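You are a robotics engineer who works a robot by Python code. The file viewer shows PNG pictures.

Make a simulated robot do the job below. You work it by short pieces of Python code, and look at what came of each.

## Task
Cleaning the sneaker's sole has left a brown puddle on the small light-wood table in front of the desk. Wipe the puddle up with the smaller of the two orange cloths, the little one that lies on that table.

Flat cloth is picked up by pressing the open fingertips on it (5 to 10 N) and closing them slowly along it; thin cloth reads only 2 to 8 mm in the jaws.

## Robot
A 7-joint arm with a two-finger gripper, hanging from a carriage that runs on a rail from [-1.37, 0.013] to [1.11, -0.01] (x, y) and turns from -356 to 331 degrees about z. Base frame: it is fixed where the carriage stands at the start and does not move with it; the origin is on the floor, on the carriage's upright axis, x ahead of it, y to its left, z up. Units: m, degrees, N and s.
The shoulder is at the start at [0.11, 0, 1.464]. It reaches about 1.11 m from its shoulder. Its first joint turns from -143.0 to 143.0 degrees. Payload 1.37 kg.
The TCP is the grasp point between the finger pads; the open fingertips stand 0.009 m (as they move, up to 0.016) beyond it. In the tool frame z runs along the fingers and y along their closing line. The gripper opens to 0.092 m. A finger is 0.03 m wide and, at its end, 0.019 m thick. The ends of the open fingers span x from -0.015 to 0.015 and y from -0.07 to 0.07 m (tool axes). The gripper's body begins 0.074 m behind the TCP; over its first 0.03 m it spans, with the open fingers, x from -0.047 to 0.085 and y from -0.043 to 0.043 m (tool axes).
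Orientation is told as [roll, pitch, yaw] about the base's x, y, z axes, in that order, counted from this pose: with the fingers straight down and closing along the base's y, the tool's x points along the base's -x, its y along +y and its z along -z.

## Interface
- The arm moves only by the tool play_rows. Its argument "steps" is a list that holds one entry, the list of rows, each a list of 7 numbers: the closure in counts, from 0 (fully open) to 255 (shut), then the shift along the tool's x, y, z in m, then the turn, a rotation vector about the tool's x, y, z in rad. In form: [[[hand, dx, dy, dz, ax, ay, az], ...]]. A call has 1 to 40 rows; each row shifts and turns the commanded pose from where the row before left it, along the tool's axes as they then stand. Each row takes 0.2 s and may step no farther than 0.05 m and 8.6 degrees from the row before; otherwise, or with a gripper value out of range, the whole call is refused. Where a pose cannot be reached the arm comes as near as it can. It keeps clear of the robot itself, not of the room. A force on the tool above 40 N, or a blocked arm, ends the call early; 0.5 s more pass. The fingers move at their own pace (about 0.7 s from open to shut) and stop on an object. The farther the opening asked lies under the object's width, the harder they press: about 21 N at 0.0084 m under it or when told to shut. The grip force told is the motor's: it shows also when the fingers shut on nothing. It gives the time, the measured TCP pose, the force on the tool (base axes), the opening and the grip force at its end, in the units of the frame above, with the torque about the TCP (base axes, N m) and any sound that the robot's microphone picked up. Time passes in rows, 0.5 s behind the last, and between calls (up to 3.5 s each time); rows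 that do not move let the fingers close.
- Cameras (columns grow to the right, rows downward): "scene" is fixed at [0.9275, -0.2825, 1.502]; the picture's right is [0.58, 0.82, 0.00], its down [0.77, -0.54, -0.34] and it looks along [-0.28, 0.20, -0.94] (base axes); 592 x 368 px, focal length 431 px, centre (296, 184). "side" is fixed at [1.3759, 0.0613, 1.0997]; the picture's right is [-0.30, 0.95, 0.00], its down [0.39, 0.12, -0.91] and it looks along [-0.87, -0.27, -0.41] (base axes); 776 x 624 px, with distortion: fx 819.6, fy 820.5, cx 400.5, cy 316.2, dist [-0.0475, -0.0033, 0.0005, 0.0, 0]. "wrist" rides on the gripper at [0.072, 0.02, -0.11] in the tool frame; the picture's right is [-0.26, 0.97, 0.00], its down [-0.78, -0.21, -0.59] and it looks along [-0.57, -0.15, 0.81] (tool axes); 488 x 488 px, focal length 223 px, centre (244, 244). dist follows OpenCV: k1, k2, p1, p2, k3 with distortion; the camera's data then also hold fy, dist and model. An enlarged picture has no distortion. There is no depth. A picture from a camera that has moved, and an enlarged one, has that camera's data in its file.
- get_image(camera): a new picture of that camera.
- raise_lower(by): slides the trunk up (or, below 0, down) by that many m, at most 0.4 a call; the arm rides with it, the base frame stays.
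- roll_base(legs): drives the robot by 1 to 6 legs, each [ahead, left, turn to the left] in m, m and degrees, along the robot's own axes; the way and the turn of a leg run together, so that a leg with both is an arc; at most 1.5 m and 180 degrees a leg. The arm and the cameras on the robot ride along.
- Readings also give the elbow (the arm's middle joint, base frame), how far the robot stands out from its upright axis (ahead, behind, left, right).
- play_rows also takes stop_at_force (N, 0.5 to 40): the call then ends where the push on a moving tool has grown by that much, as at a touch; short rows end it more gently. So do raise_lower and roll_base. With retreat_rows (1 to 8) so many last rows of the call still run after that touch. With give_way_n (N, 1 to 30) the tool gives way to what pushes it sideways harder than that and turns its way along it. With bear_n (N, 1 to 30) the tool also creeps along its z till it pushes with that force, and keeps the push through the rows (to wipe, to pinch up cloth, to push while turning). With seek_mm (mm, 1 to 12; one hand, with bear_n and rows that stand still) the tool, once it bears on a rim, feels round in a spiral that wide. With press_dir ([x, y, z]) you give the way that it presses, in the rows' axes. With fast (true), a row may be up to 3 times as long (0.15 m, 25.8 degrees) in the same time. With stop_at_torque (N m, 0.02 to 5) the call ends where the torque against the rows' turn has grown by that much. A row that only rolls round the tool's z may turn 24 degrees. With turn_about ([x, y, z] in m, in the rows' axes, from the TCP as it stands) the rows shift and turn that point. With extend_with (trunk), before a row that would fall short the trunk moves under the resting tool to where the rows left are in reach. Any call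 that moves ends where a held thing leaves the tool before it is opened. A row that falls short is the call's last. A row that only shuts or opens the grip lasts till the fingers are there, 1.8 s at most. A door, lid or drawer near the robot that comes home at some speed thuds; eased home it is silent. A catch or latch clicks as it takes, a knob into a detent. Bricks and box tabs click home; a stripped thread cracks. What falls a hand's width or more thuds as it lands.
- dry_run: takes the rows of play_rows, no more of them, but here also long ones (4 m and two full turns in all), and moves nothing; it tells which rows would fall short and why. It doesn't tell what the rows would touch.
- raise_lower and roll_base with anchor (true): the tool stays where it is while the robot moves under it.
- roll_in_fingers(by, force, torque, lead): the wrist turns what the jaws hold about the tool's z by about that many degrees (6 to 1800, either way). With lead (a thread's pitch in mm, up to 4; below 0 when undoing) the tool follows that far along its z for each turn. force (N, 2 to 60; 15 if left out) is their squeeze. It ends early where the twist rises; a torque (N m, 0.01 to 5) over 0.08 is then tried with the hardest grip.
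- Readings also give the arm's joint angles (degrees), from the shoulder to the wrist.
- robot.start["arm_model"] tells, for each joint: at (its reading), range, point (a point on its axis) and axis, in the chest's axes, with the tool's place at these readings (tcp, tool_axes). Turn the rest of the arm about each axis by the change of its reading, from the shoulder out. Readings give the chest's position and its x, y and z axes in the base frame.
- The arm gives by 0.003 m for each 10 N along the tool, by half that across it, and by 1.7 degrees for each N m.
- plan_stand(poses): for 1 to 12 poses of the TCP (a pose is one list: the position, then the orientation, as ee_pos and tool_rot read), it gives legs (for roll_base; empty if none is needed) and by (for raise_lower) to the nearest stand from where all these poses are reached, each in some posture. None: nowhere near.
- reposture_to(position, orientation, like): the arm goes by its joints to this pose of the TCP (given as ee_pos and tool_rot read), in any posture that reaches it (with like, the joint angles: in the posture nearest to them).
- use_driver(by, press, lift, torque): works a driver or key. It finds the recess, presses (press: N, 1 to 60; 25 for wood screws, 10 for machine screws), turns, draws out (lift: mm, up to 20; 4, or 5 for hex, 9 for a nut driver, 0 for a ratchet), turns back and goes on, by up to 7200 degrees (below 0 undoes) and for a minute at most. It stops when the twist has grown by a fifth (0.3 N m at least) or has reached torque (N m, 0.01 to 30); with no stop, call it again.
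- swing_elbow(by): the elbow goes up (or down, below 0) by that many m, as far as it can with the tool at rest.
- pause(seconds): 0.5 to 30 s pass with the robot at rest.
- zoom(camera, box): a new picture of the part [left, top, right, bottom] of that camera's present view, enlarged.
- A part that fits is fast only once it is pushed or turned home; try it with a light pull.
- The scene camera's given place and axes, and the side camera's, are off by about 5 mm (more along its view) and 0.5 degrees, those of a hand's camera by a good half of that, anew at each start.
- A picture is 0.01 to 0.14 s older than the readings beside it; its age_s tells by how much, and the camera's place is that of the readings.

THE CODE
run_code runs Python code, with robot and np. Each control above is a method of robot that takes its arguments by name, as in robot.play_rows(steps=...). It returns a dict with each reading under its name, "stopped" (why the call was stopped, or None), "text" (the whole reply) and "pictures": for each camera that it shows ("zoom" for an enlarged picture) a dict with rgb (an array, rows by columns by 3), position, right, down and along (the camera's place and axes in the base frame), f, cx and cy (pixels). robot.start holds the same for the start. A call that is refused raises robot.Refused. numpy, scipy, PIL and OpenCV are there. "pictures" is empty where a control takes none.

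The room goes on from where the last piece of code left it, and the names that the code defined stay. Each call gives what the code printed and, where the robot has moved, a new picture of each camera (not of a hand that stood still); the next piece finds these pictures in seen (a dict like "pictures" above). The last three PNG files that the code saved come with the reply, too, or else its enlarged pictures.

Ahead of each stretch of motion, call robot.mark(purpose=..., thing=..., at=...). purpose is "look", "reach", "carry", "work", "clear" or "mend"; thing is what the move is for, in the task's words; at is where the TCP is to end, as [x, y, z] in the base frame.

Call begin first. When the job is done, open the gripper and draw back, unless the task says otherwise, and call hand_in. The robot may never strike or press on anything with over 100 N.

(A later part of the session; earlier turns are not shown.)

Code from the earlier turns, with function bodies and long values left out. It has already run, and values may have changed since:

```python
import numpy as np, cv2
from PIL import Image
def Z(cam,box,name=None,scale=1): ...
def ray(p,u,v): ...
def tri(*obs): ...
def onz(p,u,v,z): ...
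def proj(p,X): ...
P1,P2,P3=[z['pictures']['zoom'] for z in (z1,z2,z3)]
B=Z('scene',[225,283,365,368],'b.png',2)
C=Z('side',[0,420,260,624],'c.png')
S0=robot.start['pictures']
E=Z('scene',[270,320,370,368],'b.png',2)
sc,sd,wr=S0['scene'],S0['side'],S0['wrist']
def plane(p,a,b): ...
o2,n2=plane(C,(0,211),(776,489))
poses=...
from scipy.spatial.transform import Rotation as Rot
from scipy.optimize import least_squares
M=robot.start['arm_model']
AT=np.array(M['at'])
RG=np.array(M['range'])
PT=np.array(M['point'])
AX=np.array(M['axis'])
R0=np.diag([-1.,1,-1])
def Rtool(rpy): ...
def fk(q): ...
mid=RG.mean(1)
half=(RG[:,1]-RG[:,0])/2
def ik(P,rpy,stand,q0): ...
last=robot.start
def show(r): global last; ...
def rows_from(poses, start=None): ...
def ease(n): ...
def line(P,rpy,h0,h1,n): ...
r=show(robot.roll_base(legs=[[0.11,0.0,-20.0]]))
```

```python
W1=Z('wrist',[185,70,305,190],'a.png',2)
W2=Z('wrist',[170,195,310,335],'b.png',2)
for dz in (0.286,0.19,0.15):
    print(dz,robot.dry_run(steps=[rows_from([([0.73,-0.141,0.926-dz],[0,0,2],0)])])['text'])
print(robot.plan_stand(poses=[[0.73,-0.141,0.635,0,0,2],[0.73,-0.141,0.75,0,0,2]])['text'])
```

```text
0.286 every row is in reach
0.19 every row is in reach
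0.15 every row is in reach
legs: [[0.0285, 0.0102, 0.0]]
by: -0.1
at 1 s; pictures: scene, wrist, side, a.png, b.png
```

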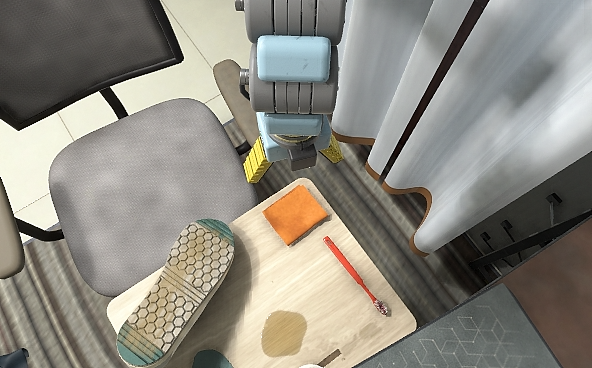

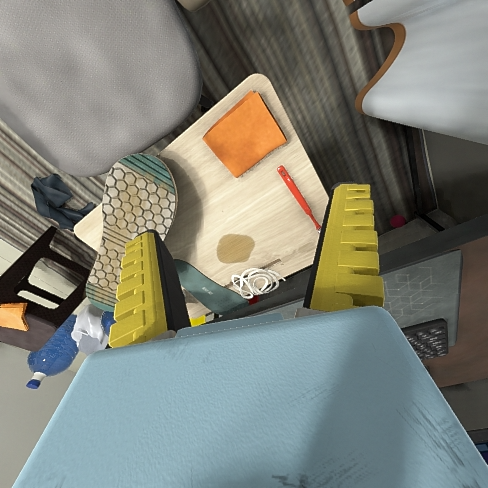

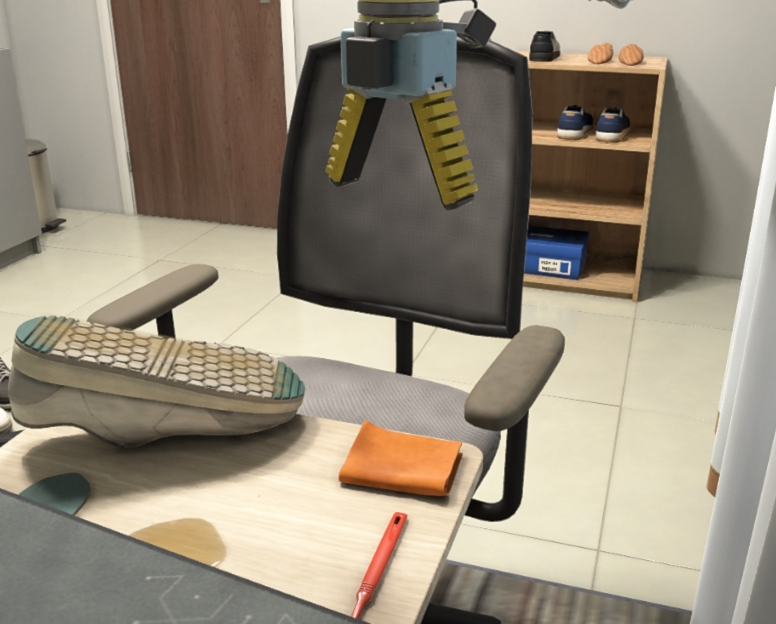

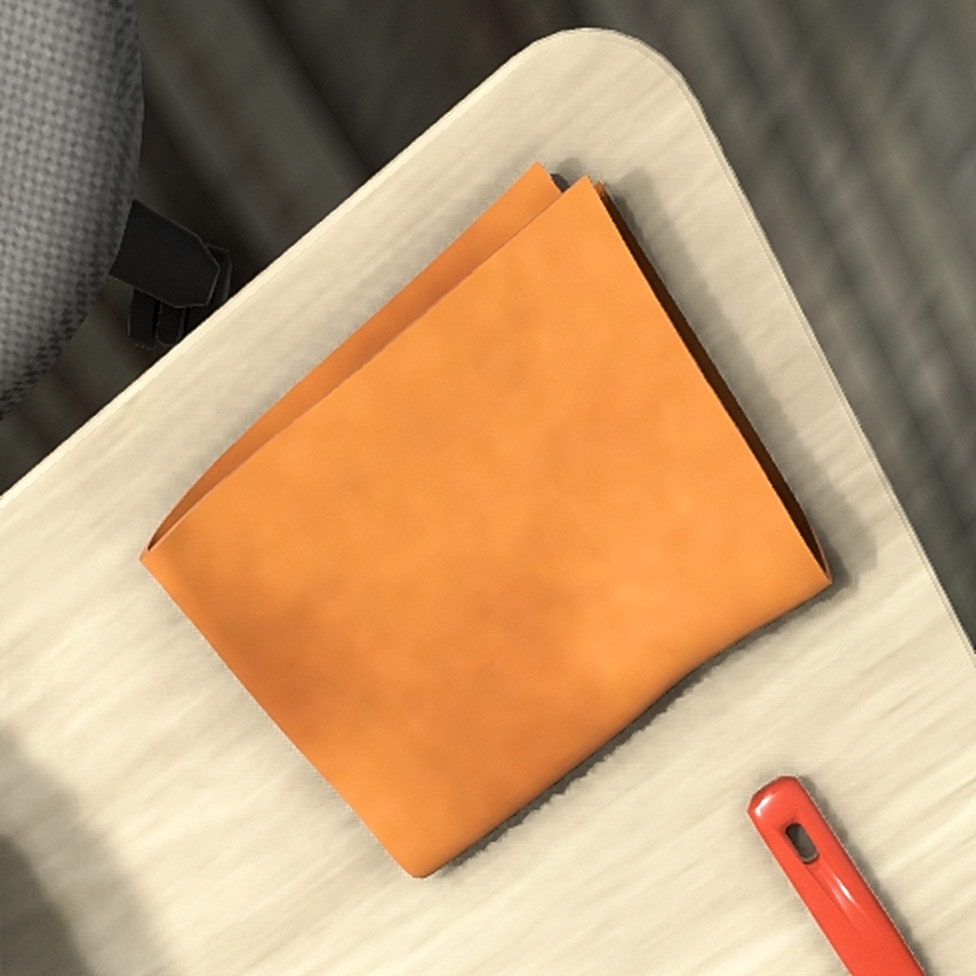

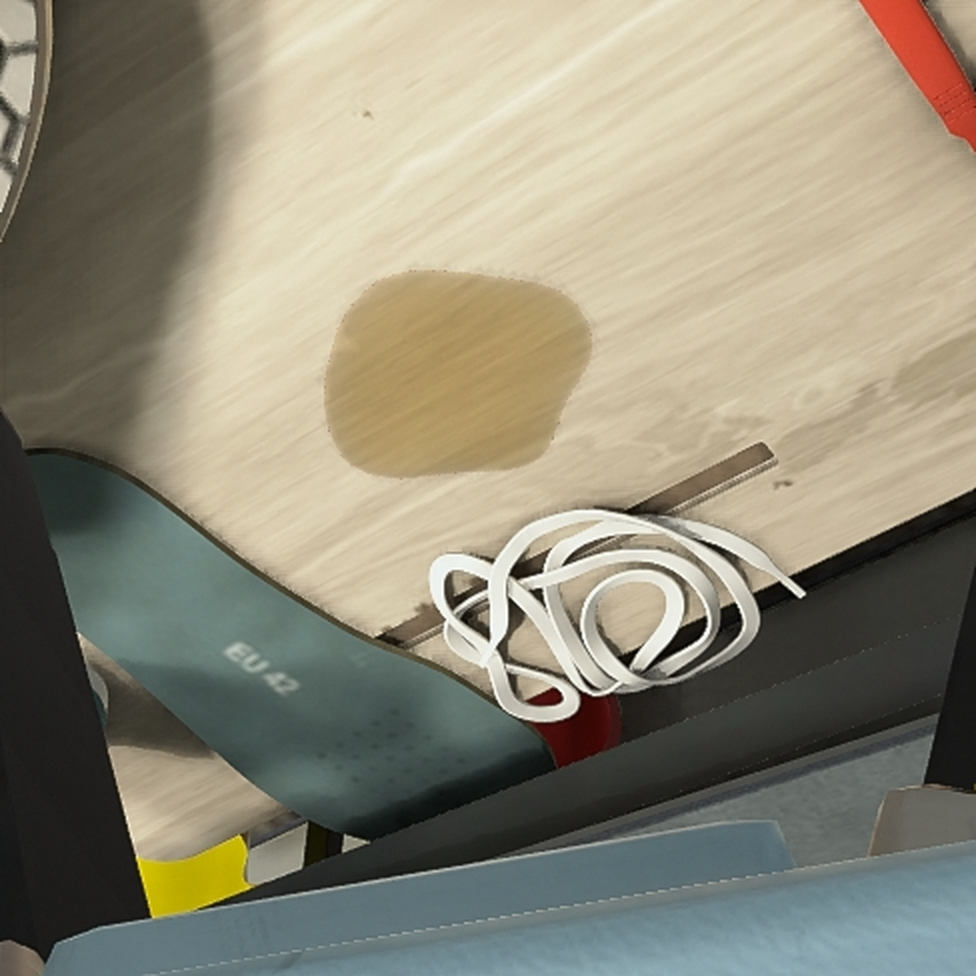

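```python
print('speck',tri((B,403/2,8/2),(C,772,231),(W2,367/2,114/2)))
print('speck2',tri((B,1003/2,660/2),(W2,785/2,484/2)))
print('hole',tri((P2,343,489),(P3,362,184),(W1,801/2,842/2)))
for a,b,c in [((141,556),(235,141),(229,111)),((588,176),(568,216),(326,74)),((830,580),(520,385),(371,151))]:
    print(tri((W1,a[0]/2,a[1]/2),(P2,*b),(P3,*c)))
print(tri((W1,420/2,877/2),(P2,141,340)))
zt=0.633
print('pud',np.array([onz(W2,u/2,v/2,zt) for u,v in [(420,270),(540,283),(592,340),(562,410),(540,457),(400,477),(345,455),(325,390),(350,305)]]))
print('lace',np.array([onz(W2,u/2,v/2,zt+.004) for u,v in [(432,570),(455,553),(520,530),(580,509),(690,517)]]))
print('insole',np.array([onz(W2,u/2,v/2,zt) for u,v in [(25,450),(90,455),(170,503),(280,585),(380,637)]]))
print('desk edge',np.array([onz(W2,u/2,v/2,0.747) for u,v in [(650,826),(935,726)]]))
```

```text
speck (array([ 0.8151, -0.2563,  0.6359]), [0.0031, 0.0024, 0.0014])
speck2 (array([ 1.0095, -0.2295,  0.6333]), [0.0017, 0.0017])
hole (array([ 0.8158, -0.1186,  0.641 ]), [0.0008, 0.002, 0.002])
(array([ 0.6904, -0.1924,  0.658 ]), [0.001, 0.0011, 0.0001])
(array([ 0.6869, -0.0911,  0.6484]), [0.0035, 0.0008, 0.0034])
(array([ 0.7716, -0.0859,  0.65  ]), [0.0023, 0.003, 0.001])
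(array([ 0.7751, -0.1894,  0.6443]), [0.0008, 0.0008])
pud [[ 0.8688 -0.2767  0.633 ]
 [ 0.8942 -0.2492  0.633 ]
 [ 0.9218 -0.2482  0.633 ]
 [ 0.9398 -0.2721  0.633 ]
 [ 0.9522 -0.2895  0.633 ]
 [ 0.9319 -0.3335  0.633 ]
 [ 0.9135 -0.3426  0.633 ]
 [ 0.8881 -0.3305  0.633 ]
 [ 0.8666 -0.3026  0.633 ]]
lace [[ 0.9702 -0.3486  0.637 ]
 [ 0.9682 -0.337   0.637 ]
 [ 0.9725 -0.3122  0.637 ]
 [ 0.9764 -0.2898  0.637 ]
 [ 1.0014 -0.261   0.637 ]]
insole [[ 0.8495 -0.4289  0.633 ]
 [ 0.8638 -0.4126  0.633 ]
 [ 0.8953 -0.4055  0.633 ]
 [ 0.9475 -0.4002  0.633 ]
 [ 0.9894 -0.3875  0.633 ]]
desk edge [[ 1.0078 -0.2905  0.747 ]
 [ 1.0162 -0.2019  0.747 ]]
at 1 s; pictures: none, as the robot has not moved
```

```python
robot.mark(purpose='reach',thing='the small orange cloth',at=[0.731,-0.140,0.655])
show(robot.raise_lower(by=-0.11))
r=show(robot.play_rows(steps=[rows_from(line([0.731,-0.140,0.678],[0,0,2],0,88,7))]))
```

```text
{'stopped': None, 'time_s': 3.1, 'ee_pos': [0.729, -0.1414, 0.8149], 'tool_rot': [0.0, 0.0, -20.1], 'contact_force': [0.1, -1.2, 0.2], 'finger_gap': 0.0919, 'grasp_force': 0.0, 'joint angles': [18.7, 9.5, -35.9, 22.1, -71.0, -39.3, -17.0], 'elbow': [0.5495, -0.0055, 1.0316], 'robot x, y, heading': [0.1088, -0.0003, -20.4], 'trunk travel left (down, up)': [-0.186, 0.395]}
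{'stopped': None, 'time_s': 5.3, 'ee_pos': [0.7306, -0.1411, 0.6792], 'tool_rot': [0.1, 0.2, 1.7], 'contact_force': [-0.3, 0.4, 0.6], 'finger_gap': 0.0604, 'grasp_force': 2.1, 'joint angles': [25.1, 7.0, -30.1, 17.9, -55.6, -33.8, -30.7], 'elbow': [0.5321, -0.0296, 0.9479], 'robot x, y, heading': [0.1088, -0.0003, -20.4], 'trunk travel left (down, up)': [-0.186, 0.395]}
at 5 s; pictures: scene, wrist, side
```

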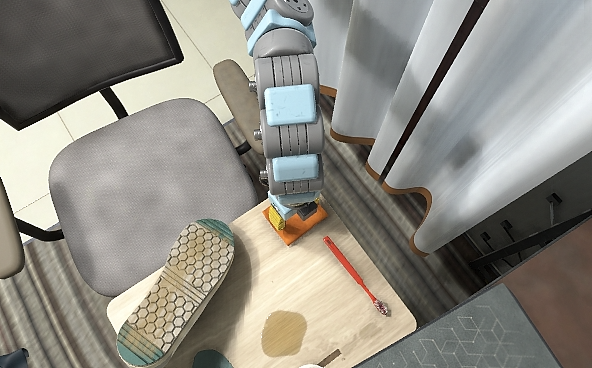

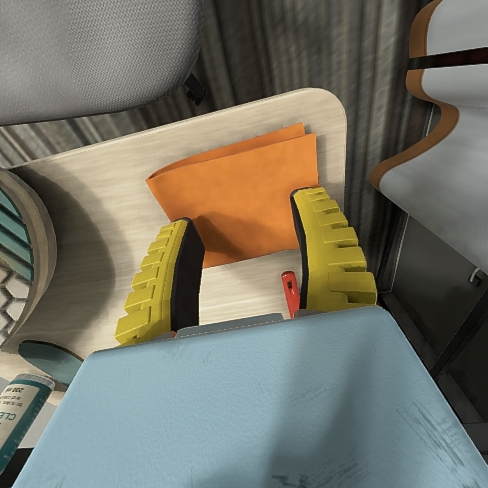

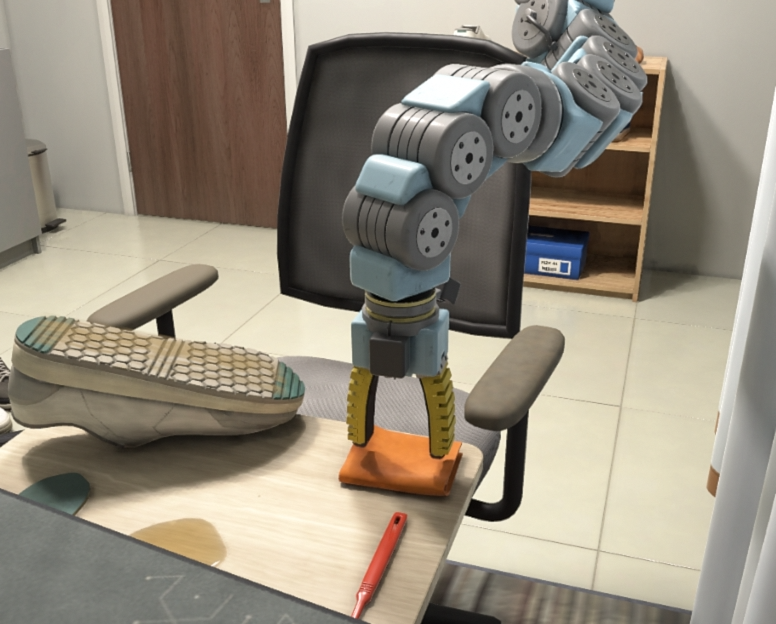

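```python
robot.mark(purpose='reach',thing='the small orange cloth',at=[0.731,-0.140,0.65])
r=show(robot.play_rows(steps=[[[88,0,0,0.005,0,0,0]]*3+[[88,0,0,0.003,0,0,0]]*8],stop_at_force=5));print(r['text'])
Z('side',[320,370,490,510],'a.png');
```

```text
{'stopped': "stopped in row 6: the force on the tool changed by as much as was asked; the commanded pose now lies on the row's line, as far along as the tool got", 'time_s': 7.0, 'ee_pos': [0.7308, -0.1401, 0.6623], 'tool_rot': [0.2, 0.1, 1.7], 'contact_force': [0.4, -0.1, 2.3], 'finger_gap': 0.0604, 'grasp_force': 2.1, 'joint angles': [26.2, 7.0, -29.4, 17.1, -53.8, -33.0, -29.4], 'elbow': [0.5315, -0.036, 0.9415], 'robot x, y, heading': [0.1088, -0.0003, -20.4], 'trunk travel left (down, up)': [-0.184, 0.397]}
time_s: 7.0
ee_pos: [0.7308, -0.1401, 0.6623]
tool_rot: [0.2, 0.1, 1.7]
contact_force: [0.4, -0.1, 2.3]
wrist_torque: [0.09, 0.0, 0.0]
finger_gap: 0.0604
grasp_force: 2.1
joint angles: [26.2, 7.0, -29.4, 17.1, -53.8, -33.0, -29.4]
elbow: [0.5315, -0.036, 0.9415]
joints allow a turn about the tool's z of: [200.0, -140.0]
trunk travel left (down, up): [-0.184, 0.397]
robot x, y, heading: [0.1088, -0.0003, -20.4]
stands out: [0.691, 0.14, 0.185, 0.111]
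chest position: [0.1093, -0.0009, 1.2665]
chest axes: [[0.9384, -0.3455, 0.0001], [0.3455, 0.9384, 0.0001], [-0.0001, 0.0, 1.0]]
stopped in row 6: the force on the tool changed by as much as was asked; the commanded pose now lies on the row's line, as far along as the tool got
at 7 s; pictures: scene, wrist, side, a.png
```

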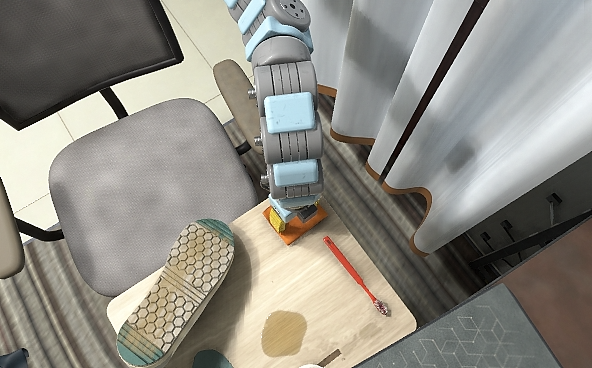

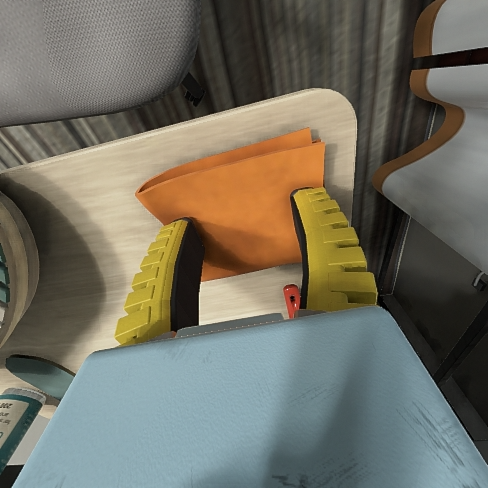

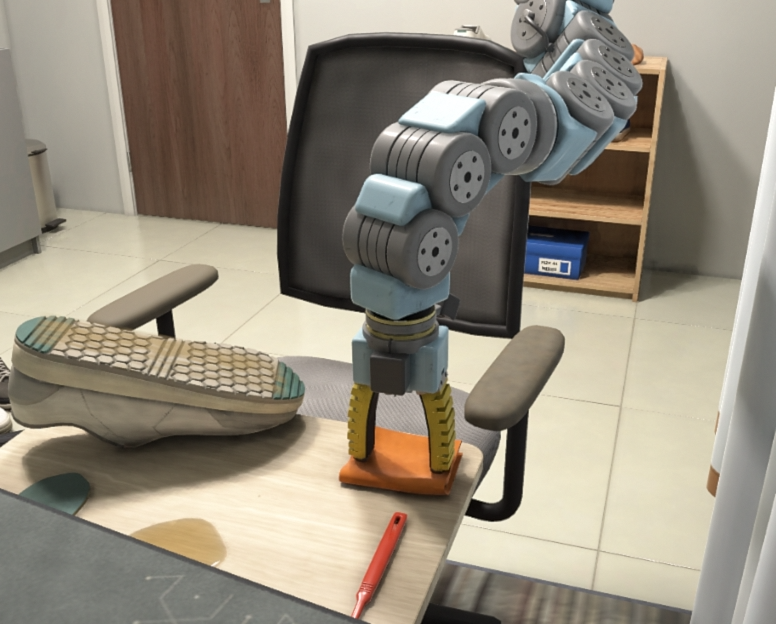

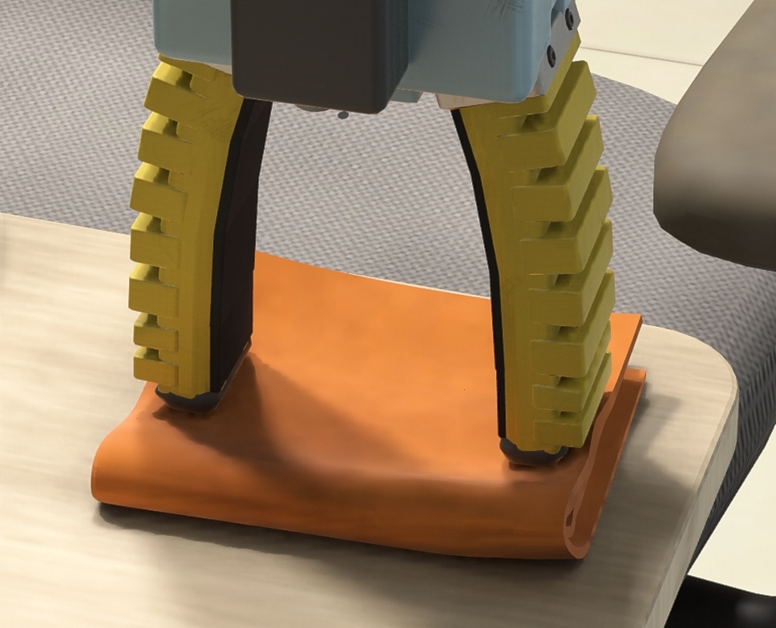

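```python
robot.mark(purpose='reach',thing='the small orange cloth',at=[0.731,-0.140,0.657])
rows=[[88,0,0,0,0,0,0]]*3+[[int(h),0,0,0.0002 if h>150 else 0,0,0,0] for h in np.linspace(100,255,14)]+[[255,0,0,0,0,0,0]]*2
r=show(robot.play_rows(steps=[rows],bear_n=8));print(r['text'])
Z('side',[320,370,490,510],'a.png');Z('wrist',[130,110,350,330],'b.png',2);
```

```text
{'stopped': None, 'time_s': 11.1, 'ee_pos': [0.7334, -0.1372, 0.6601], 'tool_rot': [0.4, 0.0, 2.1], 'contact_force': [-0.1, 1.2, 8.6], 'finger_gap': 0.0081, 'grasp_force': 12.5, 'joint angles': [26.2, 7.0, -29.3, 16.9, -53.4, -32.9, -29.2], 'elbow': [0.5327, -0.0369, 0.9423], 'robot x, y, heading': [0.1088, -0.0003, -20.4], 'trunk travel left (down, up)': [-0.184, 0.397]}
time_s: 11.1
ee_pos: [0.7334, -0.1372, 0.6601]
tool_rot: [0.4, 0.0, 2.1]
contact_force: [-0.1, 1.2, 8.6]
mean force: [0.8, 0.9, 7.95]
wrist_torque: [0.07, 0.01, -0.01]
finger_gap: 0.0081
grasp_force: 12.5
joint angles: [26.2, 7.0, -29.3, 16.9, -53.4, -32.9, -29.2]
elbow: [0.5327, -0.0369, 0.9423]
joints allow a turn about the tool's z of: [200.0, -140.0]
trunk travel left (down, up): [-0.184, 0.397]
robot x, y, heading: [0.1088, -0.0003, -20.4]
stands out: [0.692, 0.14, 0.185, 0.11]
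chest position: [0.1098, -0.0009, 1.2666]
chest axes: [[0.9384, -0.3455, 0.0006], [0.3455, 0.9384, 0.0002], [-0.0006, 0.0, 1.0]]
at 11 s; pictures: scene, wrist, side, a.png, b.png
```

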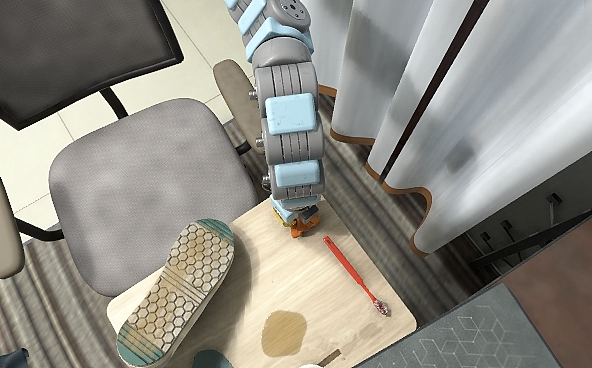

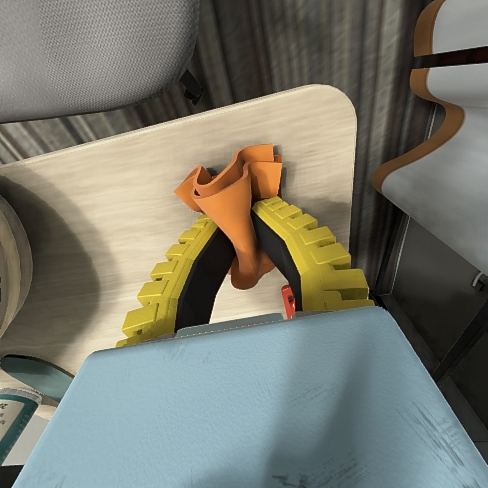

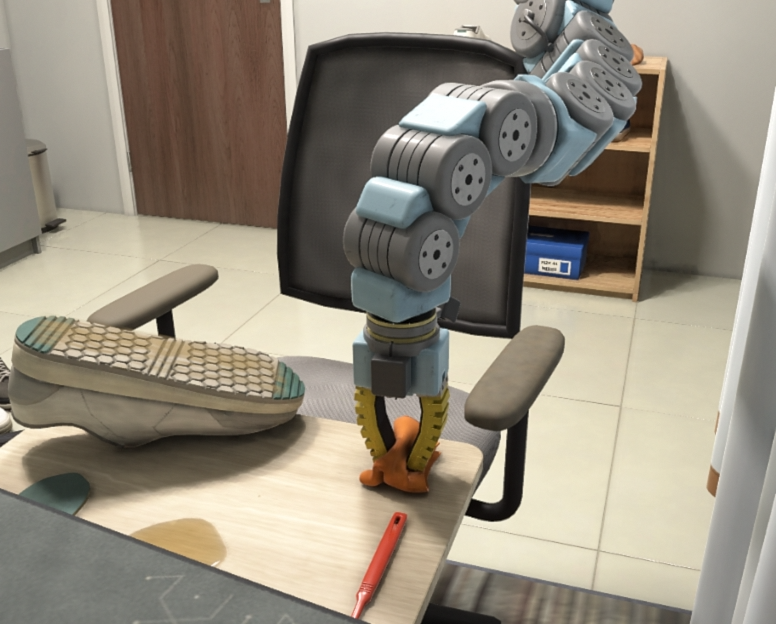

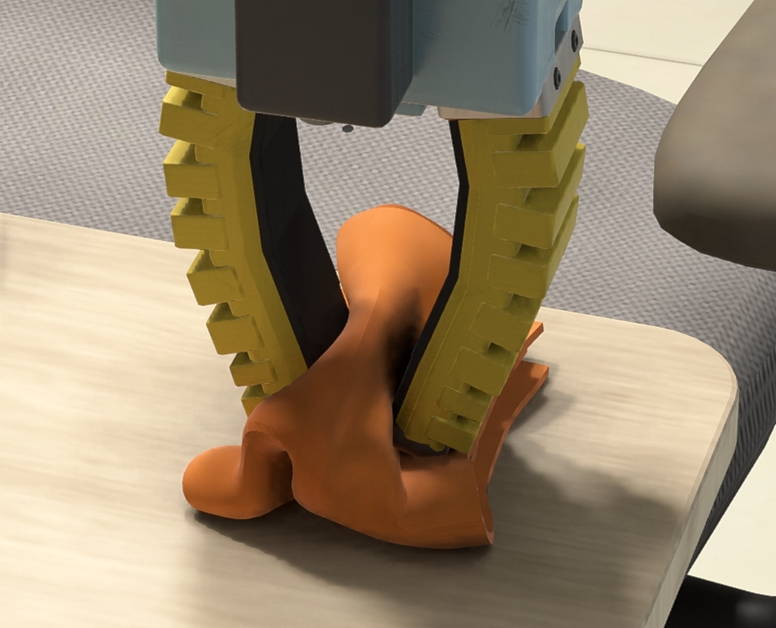

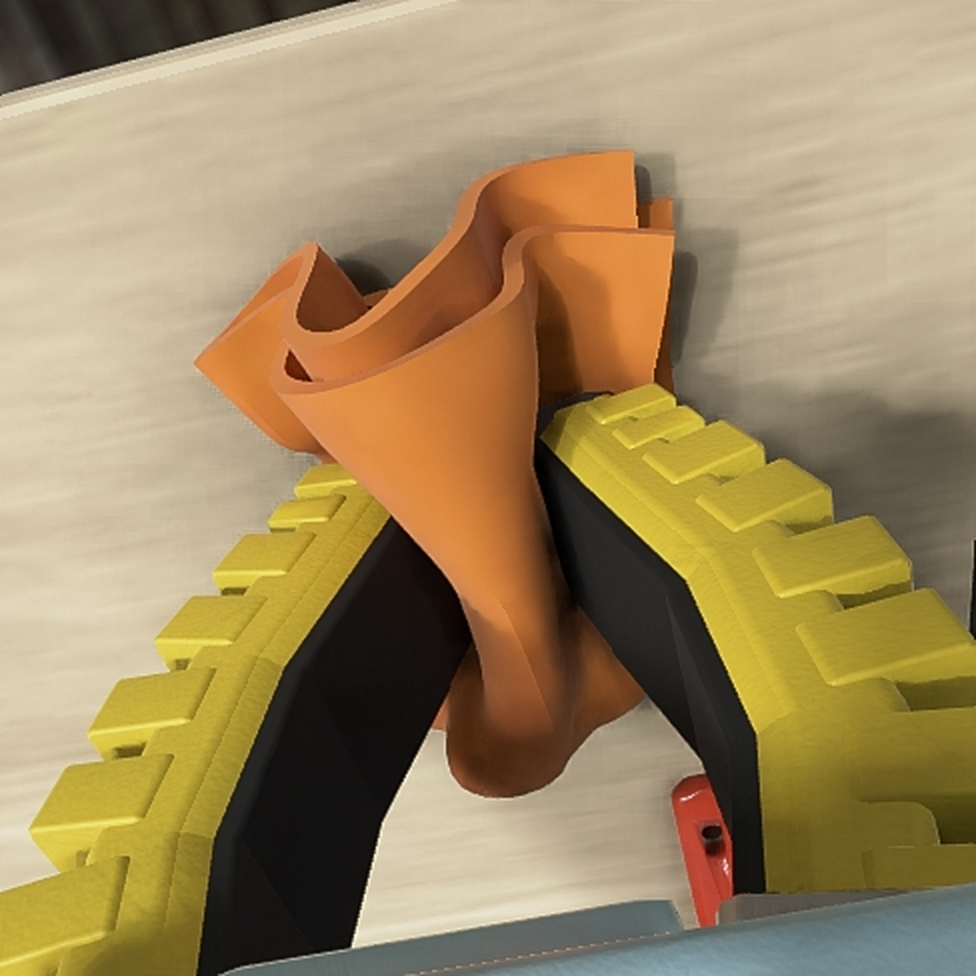

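```python
robot.mark(purpose='carry',thing='the small orange cloth',at=[0.733,-0.139,0.725])
r=show(robot.play_rows(steps=[rows_from(line([0.733,-0.139,0.727],[0,0,2],255,255,5))]))
print(robot.plan_stand(poses=[[0.86,-0.36,0.655,0,0,2],[0.935,-0.36,0.655,0,0,2],[0.935,-0.2,0.655,0,0,2],[0.86,-0.2,0.655,0,0,2],[0.73,-0.14,0.66,0,0,2],[0.73,-0.14,0.75,0,0,2]])['text'])
Z('side',[310,320,500,510],'a.png');
```

```text
{'stopped': None, 'time_s': 12.7, 'ee_pos': [0.7315, -0.1393, 0.7229], 'tool_rot': [-0.2, 0.1, 1.8], 'contact_force': [0.8, -0.2, -0.4], 'finger_gap': 0.0077, 'grasp_force': 11.6, 'joint angles': [20.3, 7.8, -30.7, 20.1, -58.3, -36.2, -33.5], 'elbow': [0.5364, -0.021, 0.9709], 'robot x, y, heading': [0.1088, -0.0003, -20.4], 'trunk travel left (down, up)': [-0.184, 0.397]}
legs: [[0.1664, 0.0595, 0.0]]
by: -0.1
at 13 s; pictures: scene, wrist, side, a.png
```

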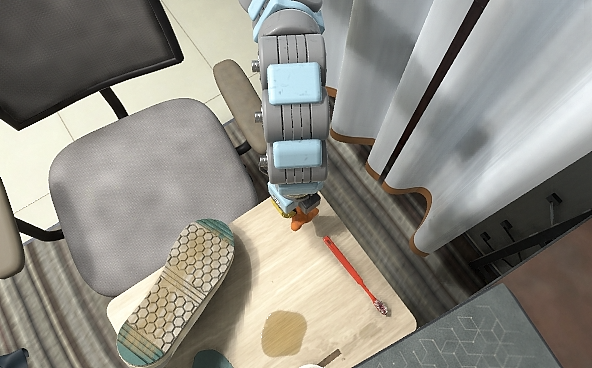

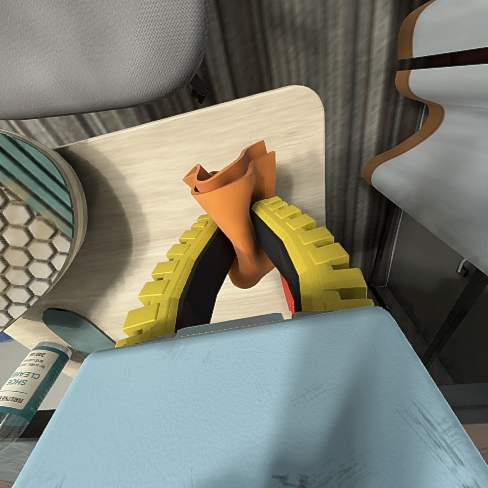

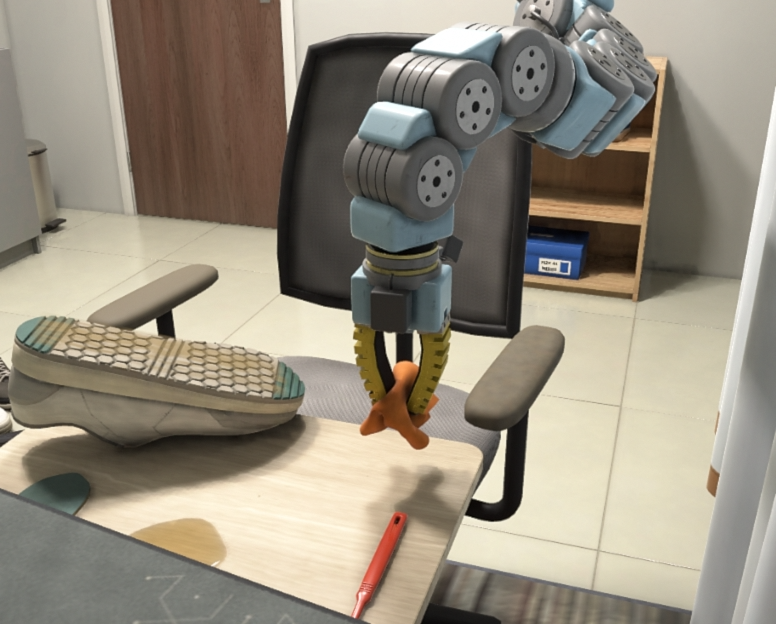

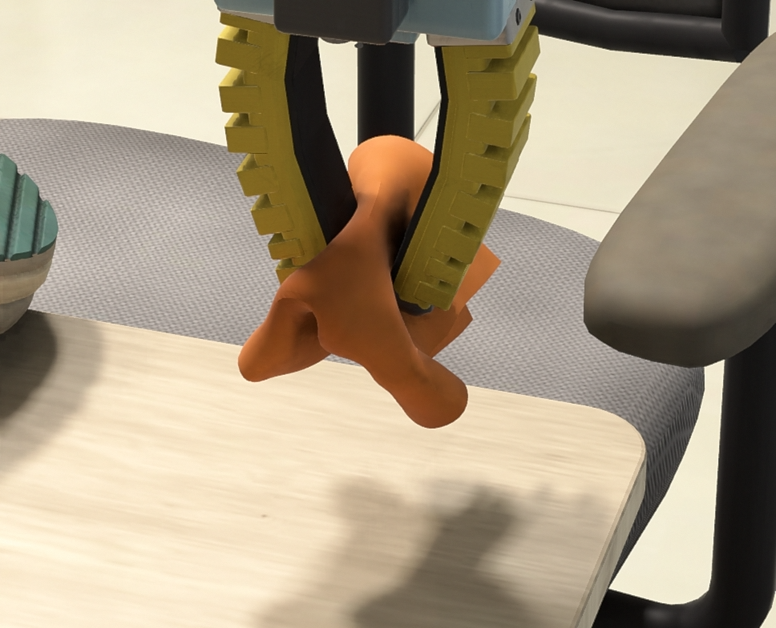

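```python
robot.mark(purpose='carry',thing='the small orange cloth',at=[0.90,-0.222,0.723])
r=show(robot.roll_base(legs=[[0.180,0.0644,-7.6]]))
pts=[[0.895,-0.222,0.655],[0.89,-0.35,0.655],[0.93,-0.35,0.655],[0.935,-0.22,0.655],[0.87,-0.22,0.655],[0.87,-0.3,0.655],[0.87,-0.25,0.72],[0.73,-0.14,0.72],[0.73,-0.14,0.66],[0.73,-0.14,0.78]]
print(robot.dry_run(steps=[rows_from([(p,[0,0,0],255) for p in pts])])['text'])
```

```text
{'stopped': None, 'time_s': 14.8, 'ee_pos': [0.8975, -0.2232, 0.7249], 'tool_rot': [-0.3, 0.0, -5.6], 'contact_force': [-0.2, -0.4, 0.3], 'finger_gap': 0.0077, 'grasp_force': 12.2, 'joint angles': [20.2, 7.8, -30.7, 20.1, -58.4, -36.2, -33.8], 'elbow': [0.7222, -0.0779, 0.9726], 'robot x, y, heading': [0.2988, -0.0022, -27.7], 'trunk travel left (down, up)': [-0.184, 0.397]}
every row is in reach
at 15 s; pictures: scene, wrist, side
```

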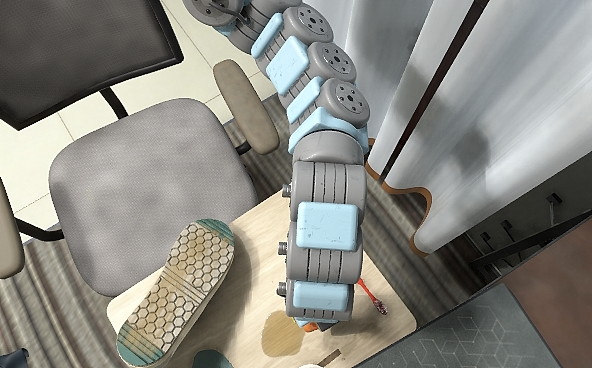

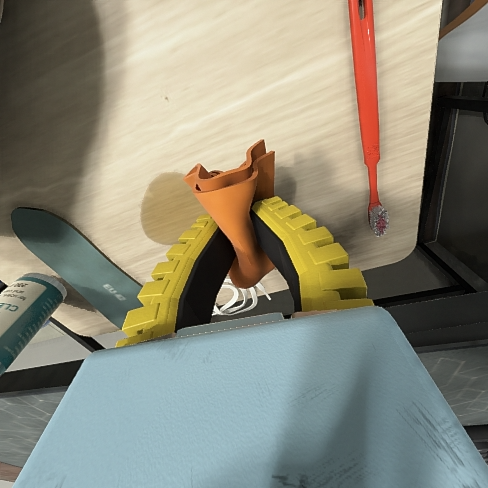

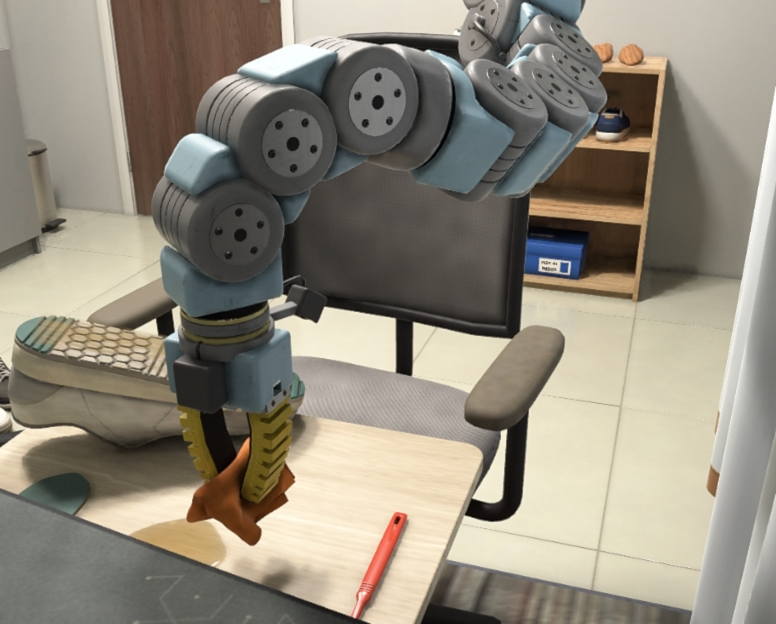

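```python
robot.mark(purpose='carry',thing='the small orange cloth',at=[0.913,-0.224,0.661])
r=show(robot.play_rows(steps=[rows_from(line([0.913,-0.224,0.676],[0,0,-5.6],255,255,4))]))
r=show(robot.play_rows(steps=[[[255,0,0,0.003,0,0,0]]*8],stop_at_force=4))
Z('side',[120,420,340,620],'a.png');
```

```text
{'stopped': None, 'time_s': 16.0, 'ee_pos': [0.9119, -0.2225, 0.6755], 'tool_rot': [0.1, 0.2, -5.7], 'contact_force': [-1.0, -0.1, -0.4], 'finger_gap': 0.0077, 'grasp_force': 12.3, 'joint angles': [25.4, 8.3, -28.9, 16.4, -51.3, -33.6, -26.8], 'elbow': [0.7232, -0.0988, 0.9471], 'robot x, y, heading': [0.2991, -0.0021, -27.7], 'trunk travel left (down, up)': [-0.184, 0.397]}
{'stopped': "stopped in row 7: the force on the tool changed by as much as was asked; the commanded pose now lies on the row's line, as far along as the tool got", 'time_s': 17.8, 'ee_pos': [0.913, -0.2236, 0.663], 'tool_rot': [0.2, 0.1, -5.7], 'contact_force': [0.5, -0.4, 1.5], 'finger_gap': 0.0077, 'grasp_force': 11.9, 'joint angles': [26.0, 8.2, -28.3, 15.8, -49.9, -32.9, -26.0], 'elbow': [0.7186, -0.1084, 0.9454], 'robot x, y, heading': [0.2991, -0.0021, -27.7], 'trunk travel left (down, up)': [-0.184, 0.397]}
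at 18 s; pictures: scene, wrist, side, a.png
```

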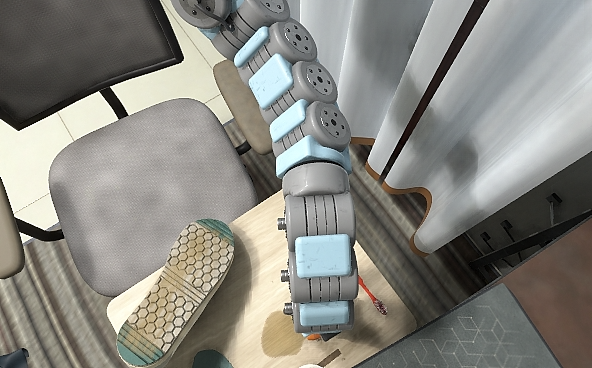

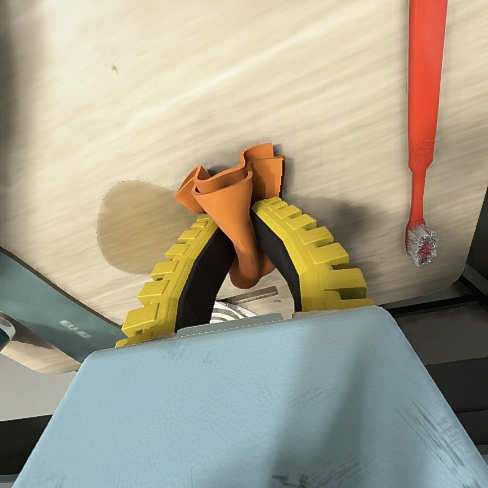

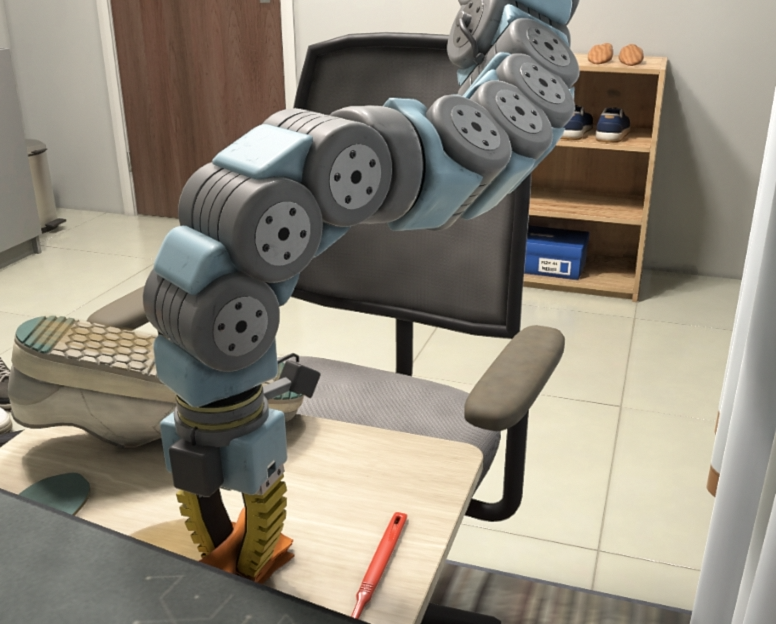

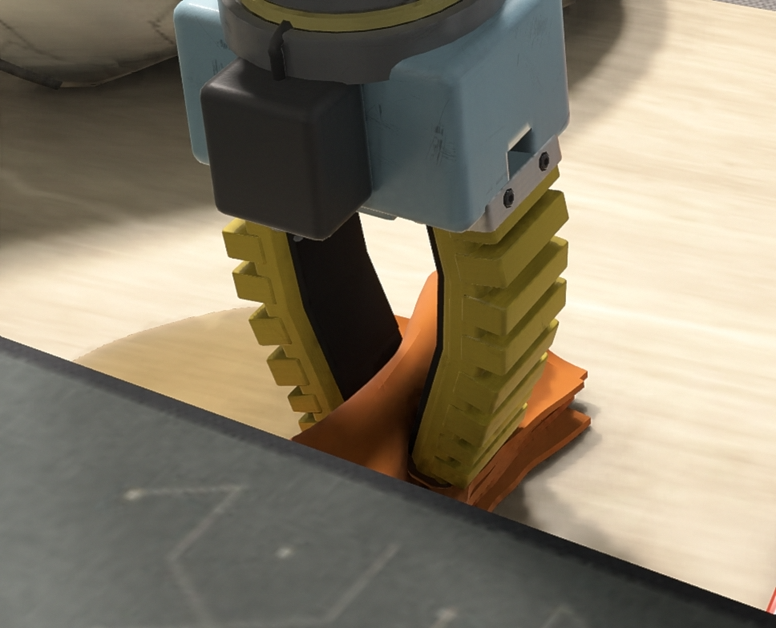

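```python
from scipy.interpolate import splprep,splev
def curve(way,n,smooth_ends=True):
    w=np.array(way,float);tck,u=splprep(w.T,s=0,k=min(2,len(w)-1))
    d=np.array(splev(np.linspace(0,1,600),tck)).T;L=np.r_[0,np.cumsum(np.linalg.norm(np.diff(d,axis=0),axis=1))]
    v=np.ones(n)
    if smooth_ends: v[0]=v[-1]=0.35;v[1]=v[-2]=0.75
    s=np.cumsum(v)/v.sum()*L[-1]
    return np.array([np.interp(s,L,d[:,i]) for i in range(w.shape[1])]).T,L[-1]
def wipe(way,n,force=5):
    p=np.array(last['ee_pos']);yaw=last['tool_rot'][2]
    c,L=curve([p[:2]]+way,n);print('len',L,'x',c[:,0].min(),c[:,0].max(),'y',c[:,1].min(),c[:,1].max())
    rows=rows_from([([x,y,p[2]],[0,0,yaw],255) for x,y in c],start=(p,[0,0,yaw]))
    robot.mark(purpose='work',thing='the brown puddle',at=[float(c[-1,0]),float(c[-1,1]),float(p[2])])
    return show(robot.play_rows(steps=[rows],bear_n=force))
r=wipe([[0.920,-0.255],[0.921,-0.29],[0.915,-0.325],[0.900,-0.343],[0.885,-0.325],[0.880,-0.29],[0.883,-0.26],[0.893,-0.228]],40)
Z('wrist',[60,110,320,370],'a.png',2);Z('scene',[225,283,365,368],'b.png',2);
```

```text
len 0.25126307366867556 x 0.8799652036385163 0.9212263006856236 y -0.34272143453104165 -0.22579275488989148
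{'stopped': None, 'time_s': 26.2, 'ee_pos': [0.8928, -0.2312, 0.6626], 'tool_rot': [-0.1, 0.0, -5.5], 'contact_force': [-1.5, -2.0, 4.3], 'finger_gap': 0.0079, 'grasp_force': 13.0, 'joint angles': [22.3, 7.3, -26.8, 18.2, -49.6, -33.7, -30.5], 'elbow': [0.7106, -0.0949, 0.9316], 'robot x, y, heading': [0.2991, -0.0021, -27.7], 'trunk travel left (down, up)': [-0.184, 0.397]}
at 26 s; pictures: scene, wrist, side, a.png, b.png
```

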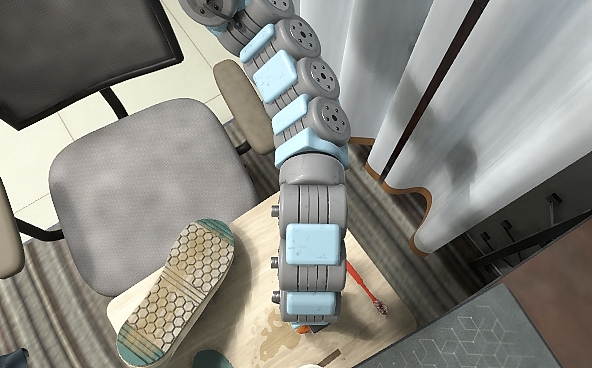

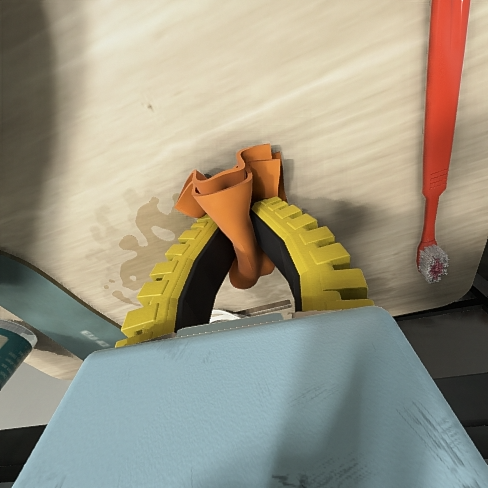

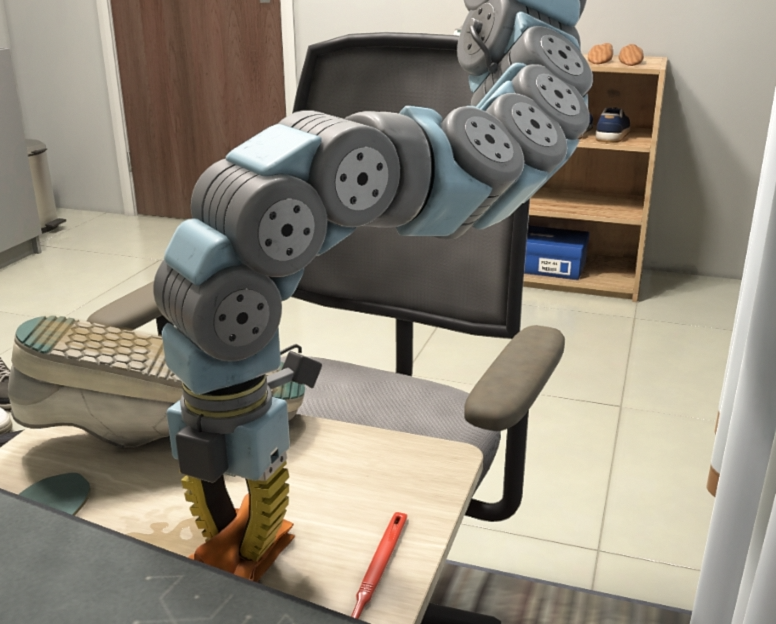

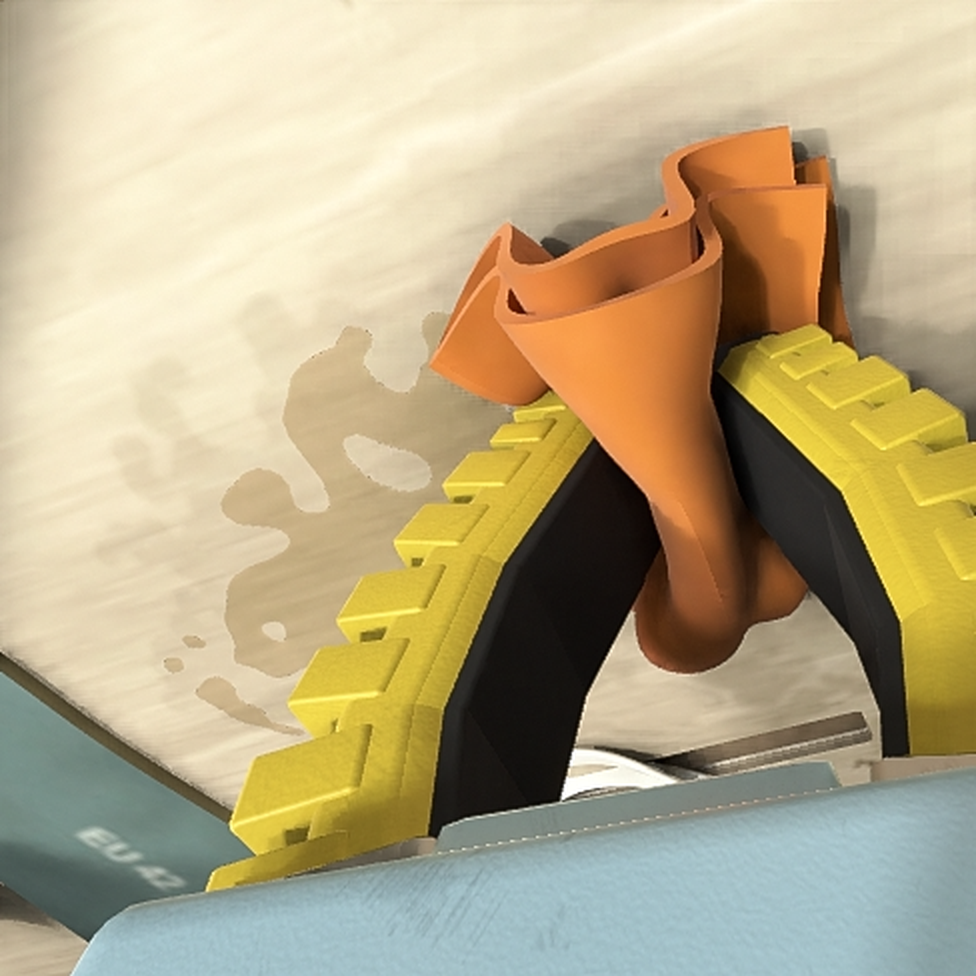

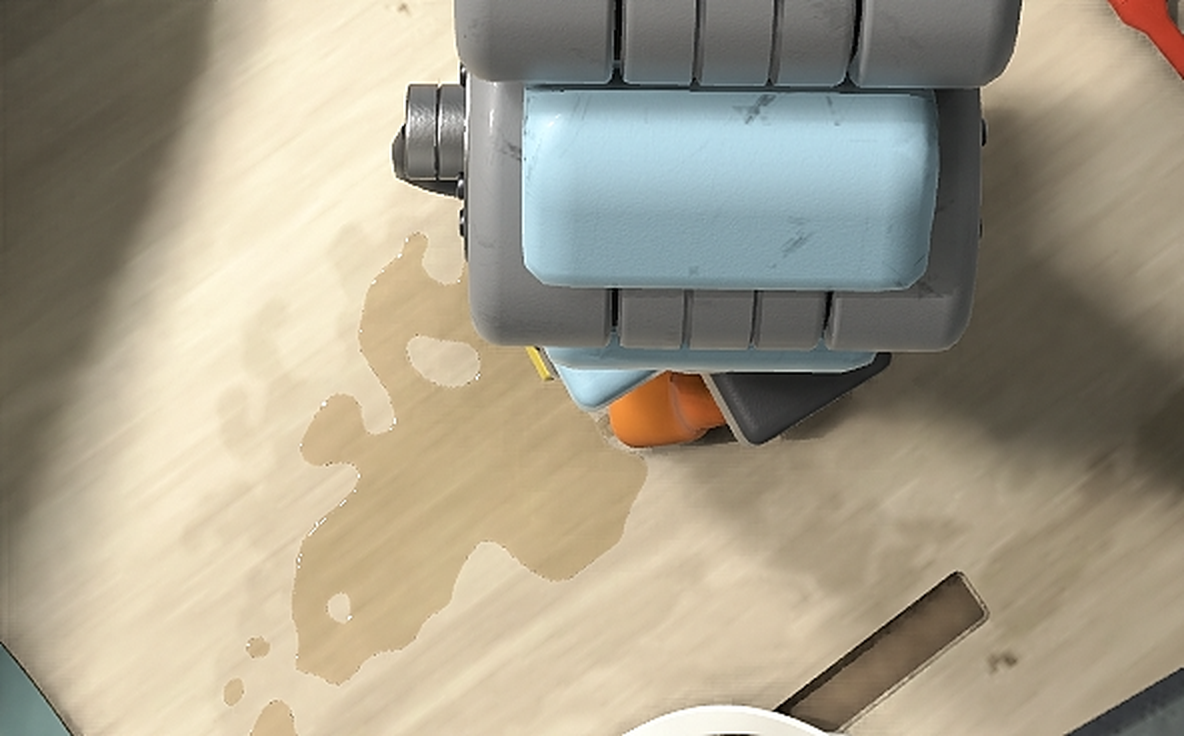

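```python
X0,X1,Y0,Y1=0.80,1.02,-0.43,-0.15;K=4000
def rect(p,z=0.634,grid=True):
    xs=np.arange(X0,X1,1/K);ys=np.arange(Y0,Y1,1/K)
    X,Y=np.meshgrid(xs,ys,indexing='ij');r=np.stack([X,Y,np.full_like(X,z)],-1)-p['position']
    d=r@p['along'];u=p['cx']+p['f']*(r@p['right'])/d;v=p['cy']+p['f']*(r@p['down'])/d
    im=cv2.remap(np.ascontiguousarray(p['rgb']),u.astype('f4'),v.astype('f4'),cv2.INTER_CUBIC)
    if grid:
        for x in np.arange(X0,X1,0.02):
            cv2.putText(im,'%.2f'%x,(0,int((x-X0)*K)+4),0,0.45,(0,0,255),1)
            for y in np.arange(-0.42,Y1,0.02): cv2.circle(im,(int((y-Y0)*K),int((x-X0)*K)),2,(0,0,255),-1)
        for y in np.arange(-0.40,Y1,0.02): cv2.putText(im,'%.2f'%y,(int((y-Y0)*K)-20,18),0,0.45,(0,0,255),1)
    return im
def maps():
    a=Z('scene',[225,268,385,368]);Image.fromarray(rect(a)).save('a.png')
    w=robot.get_image(camera='wrist')['pictures']['wrist']
    uv=np.array([proj(w,[x,y,0.634]) for x in (0.83,1.0) for y in (-0.41,-0.19)]);lo=np.clip(uv.min(0),0,487);hi=np.clip(uv.max(0),0,488)
    b=Z('wrist',[int(lo[0]),int(lo[1]),int(hi[0]),int(hi[1])]);Image.fromarray(rect(b)).save('b.png')
    return a,b
m1=maps();Z('side',[90,490,310,600],'c.png');
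```

```text
at 26 s; pictures: a.png, b.png, c.png
```

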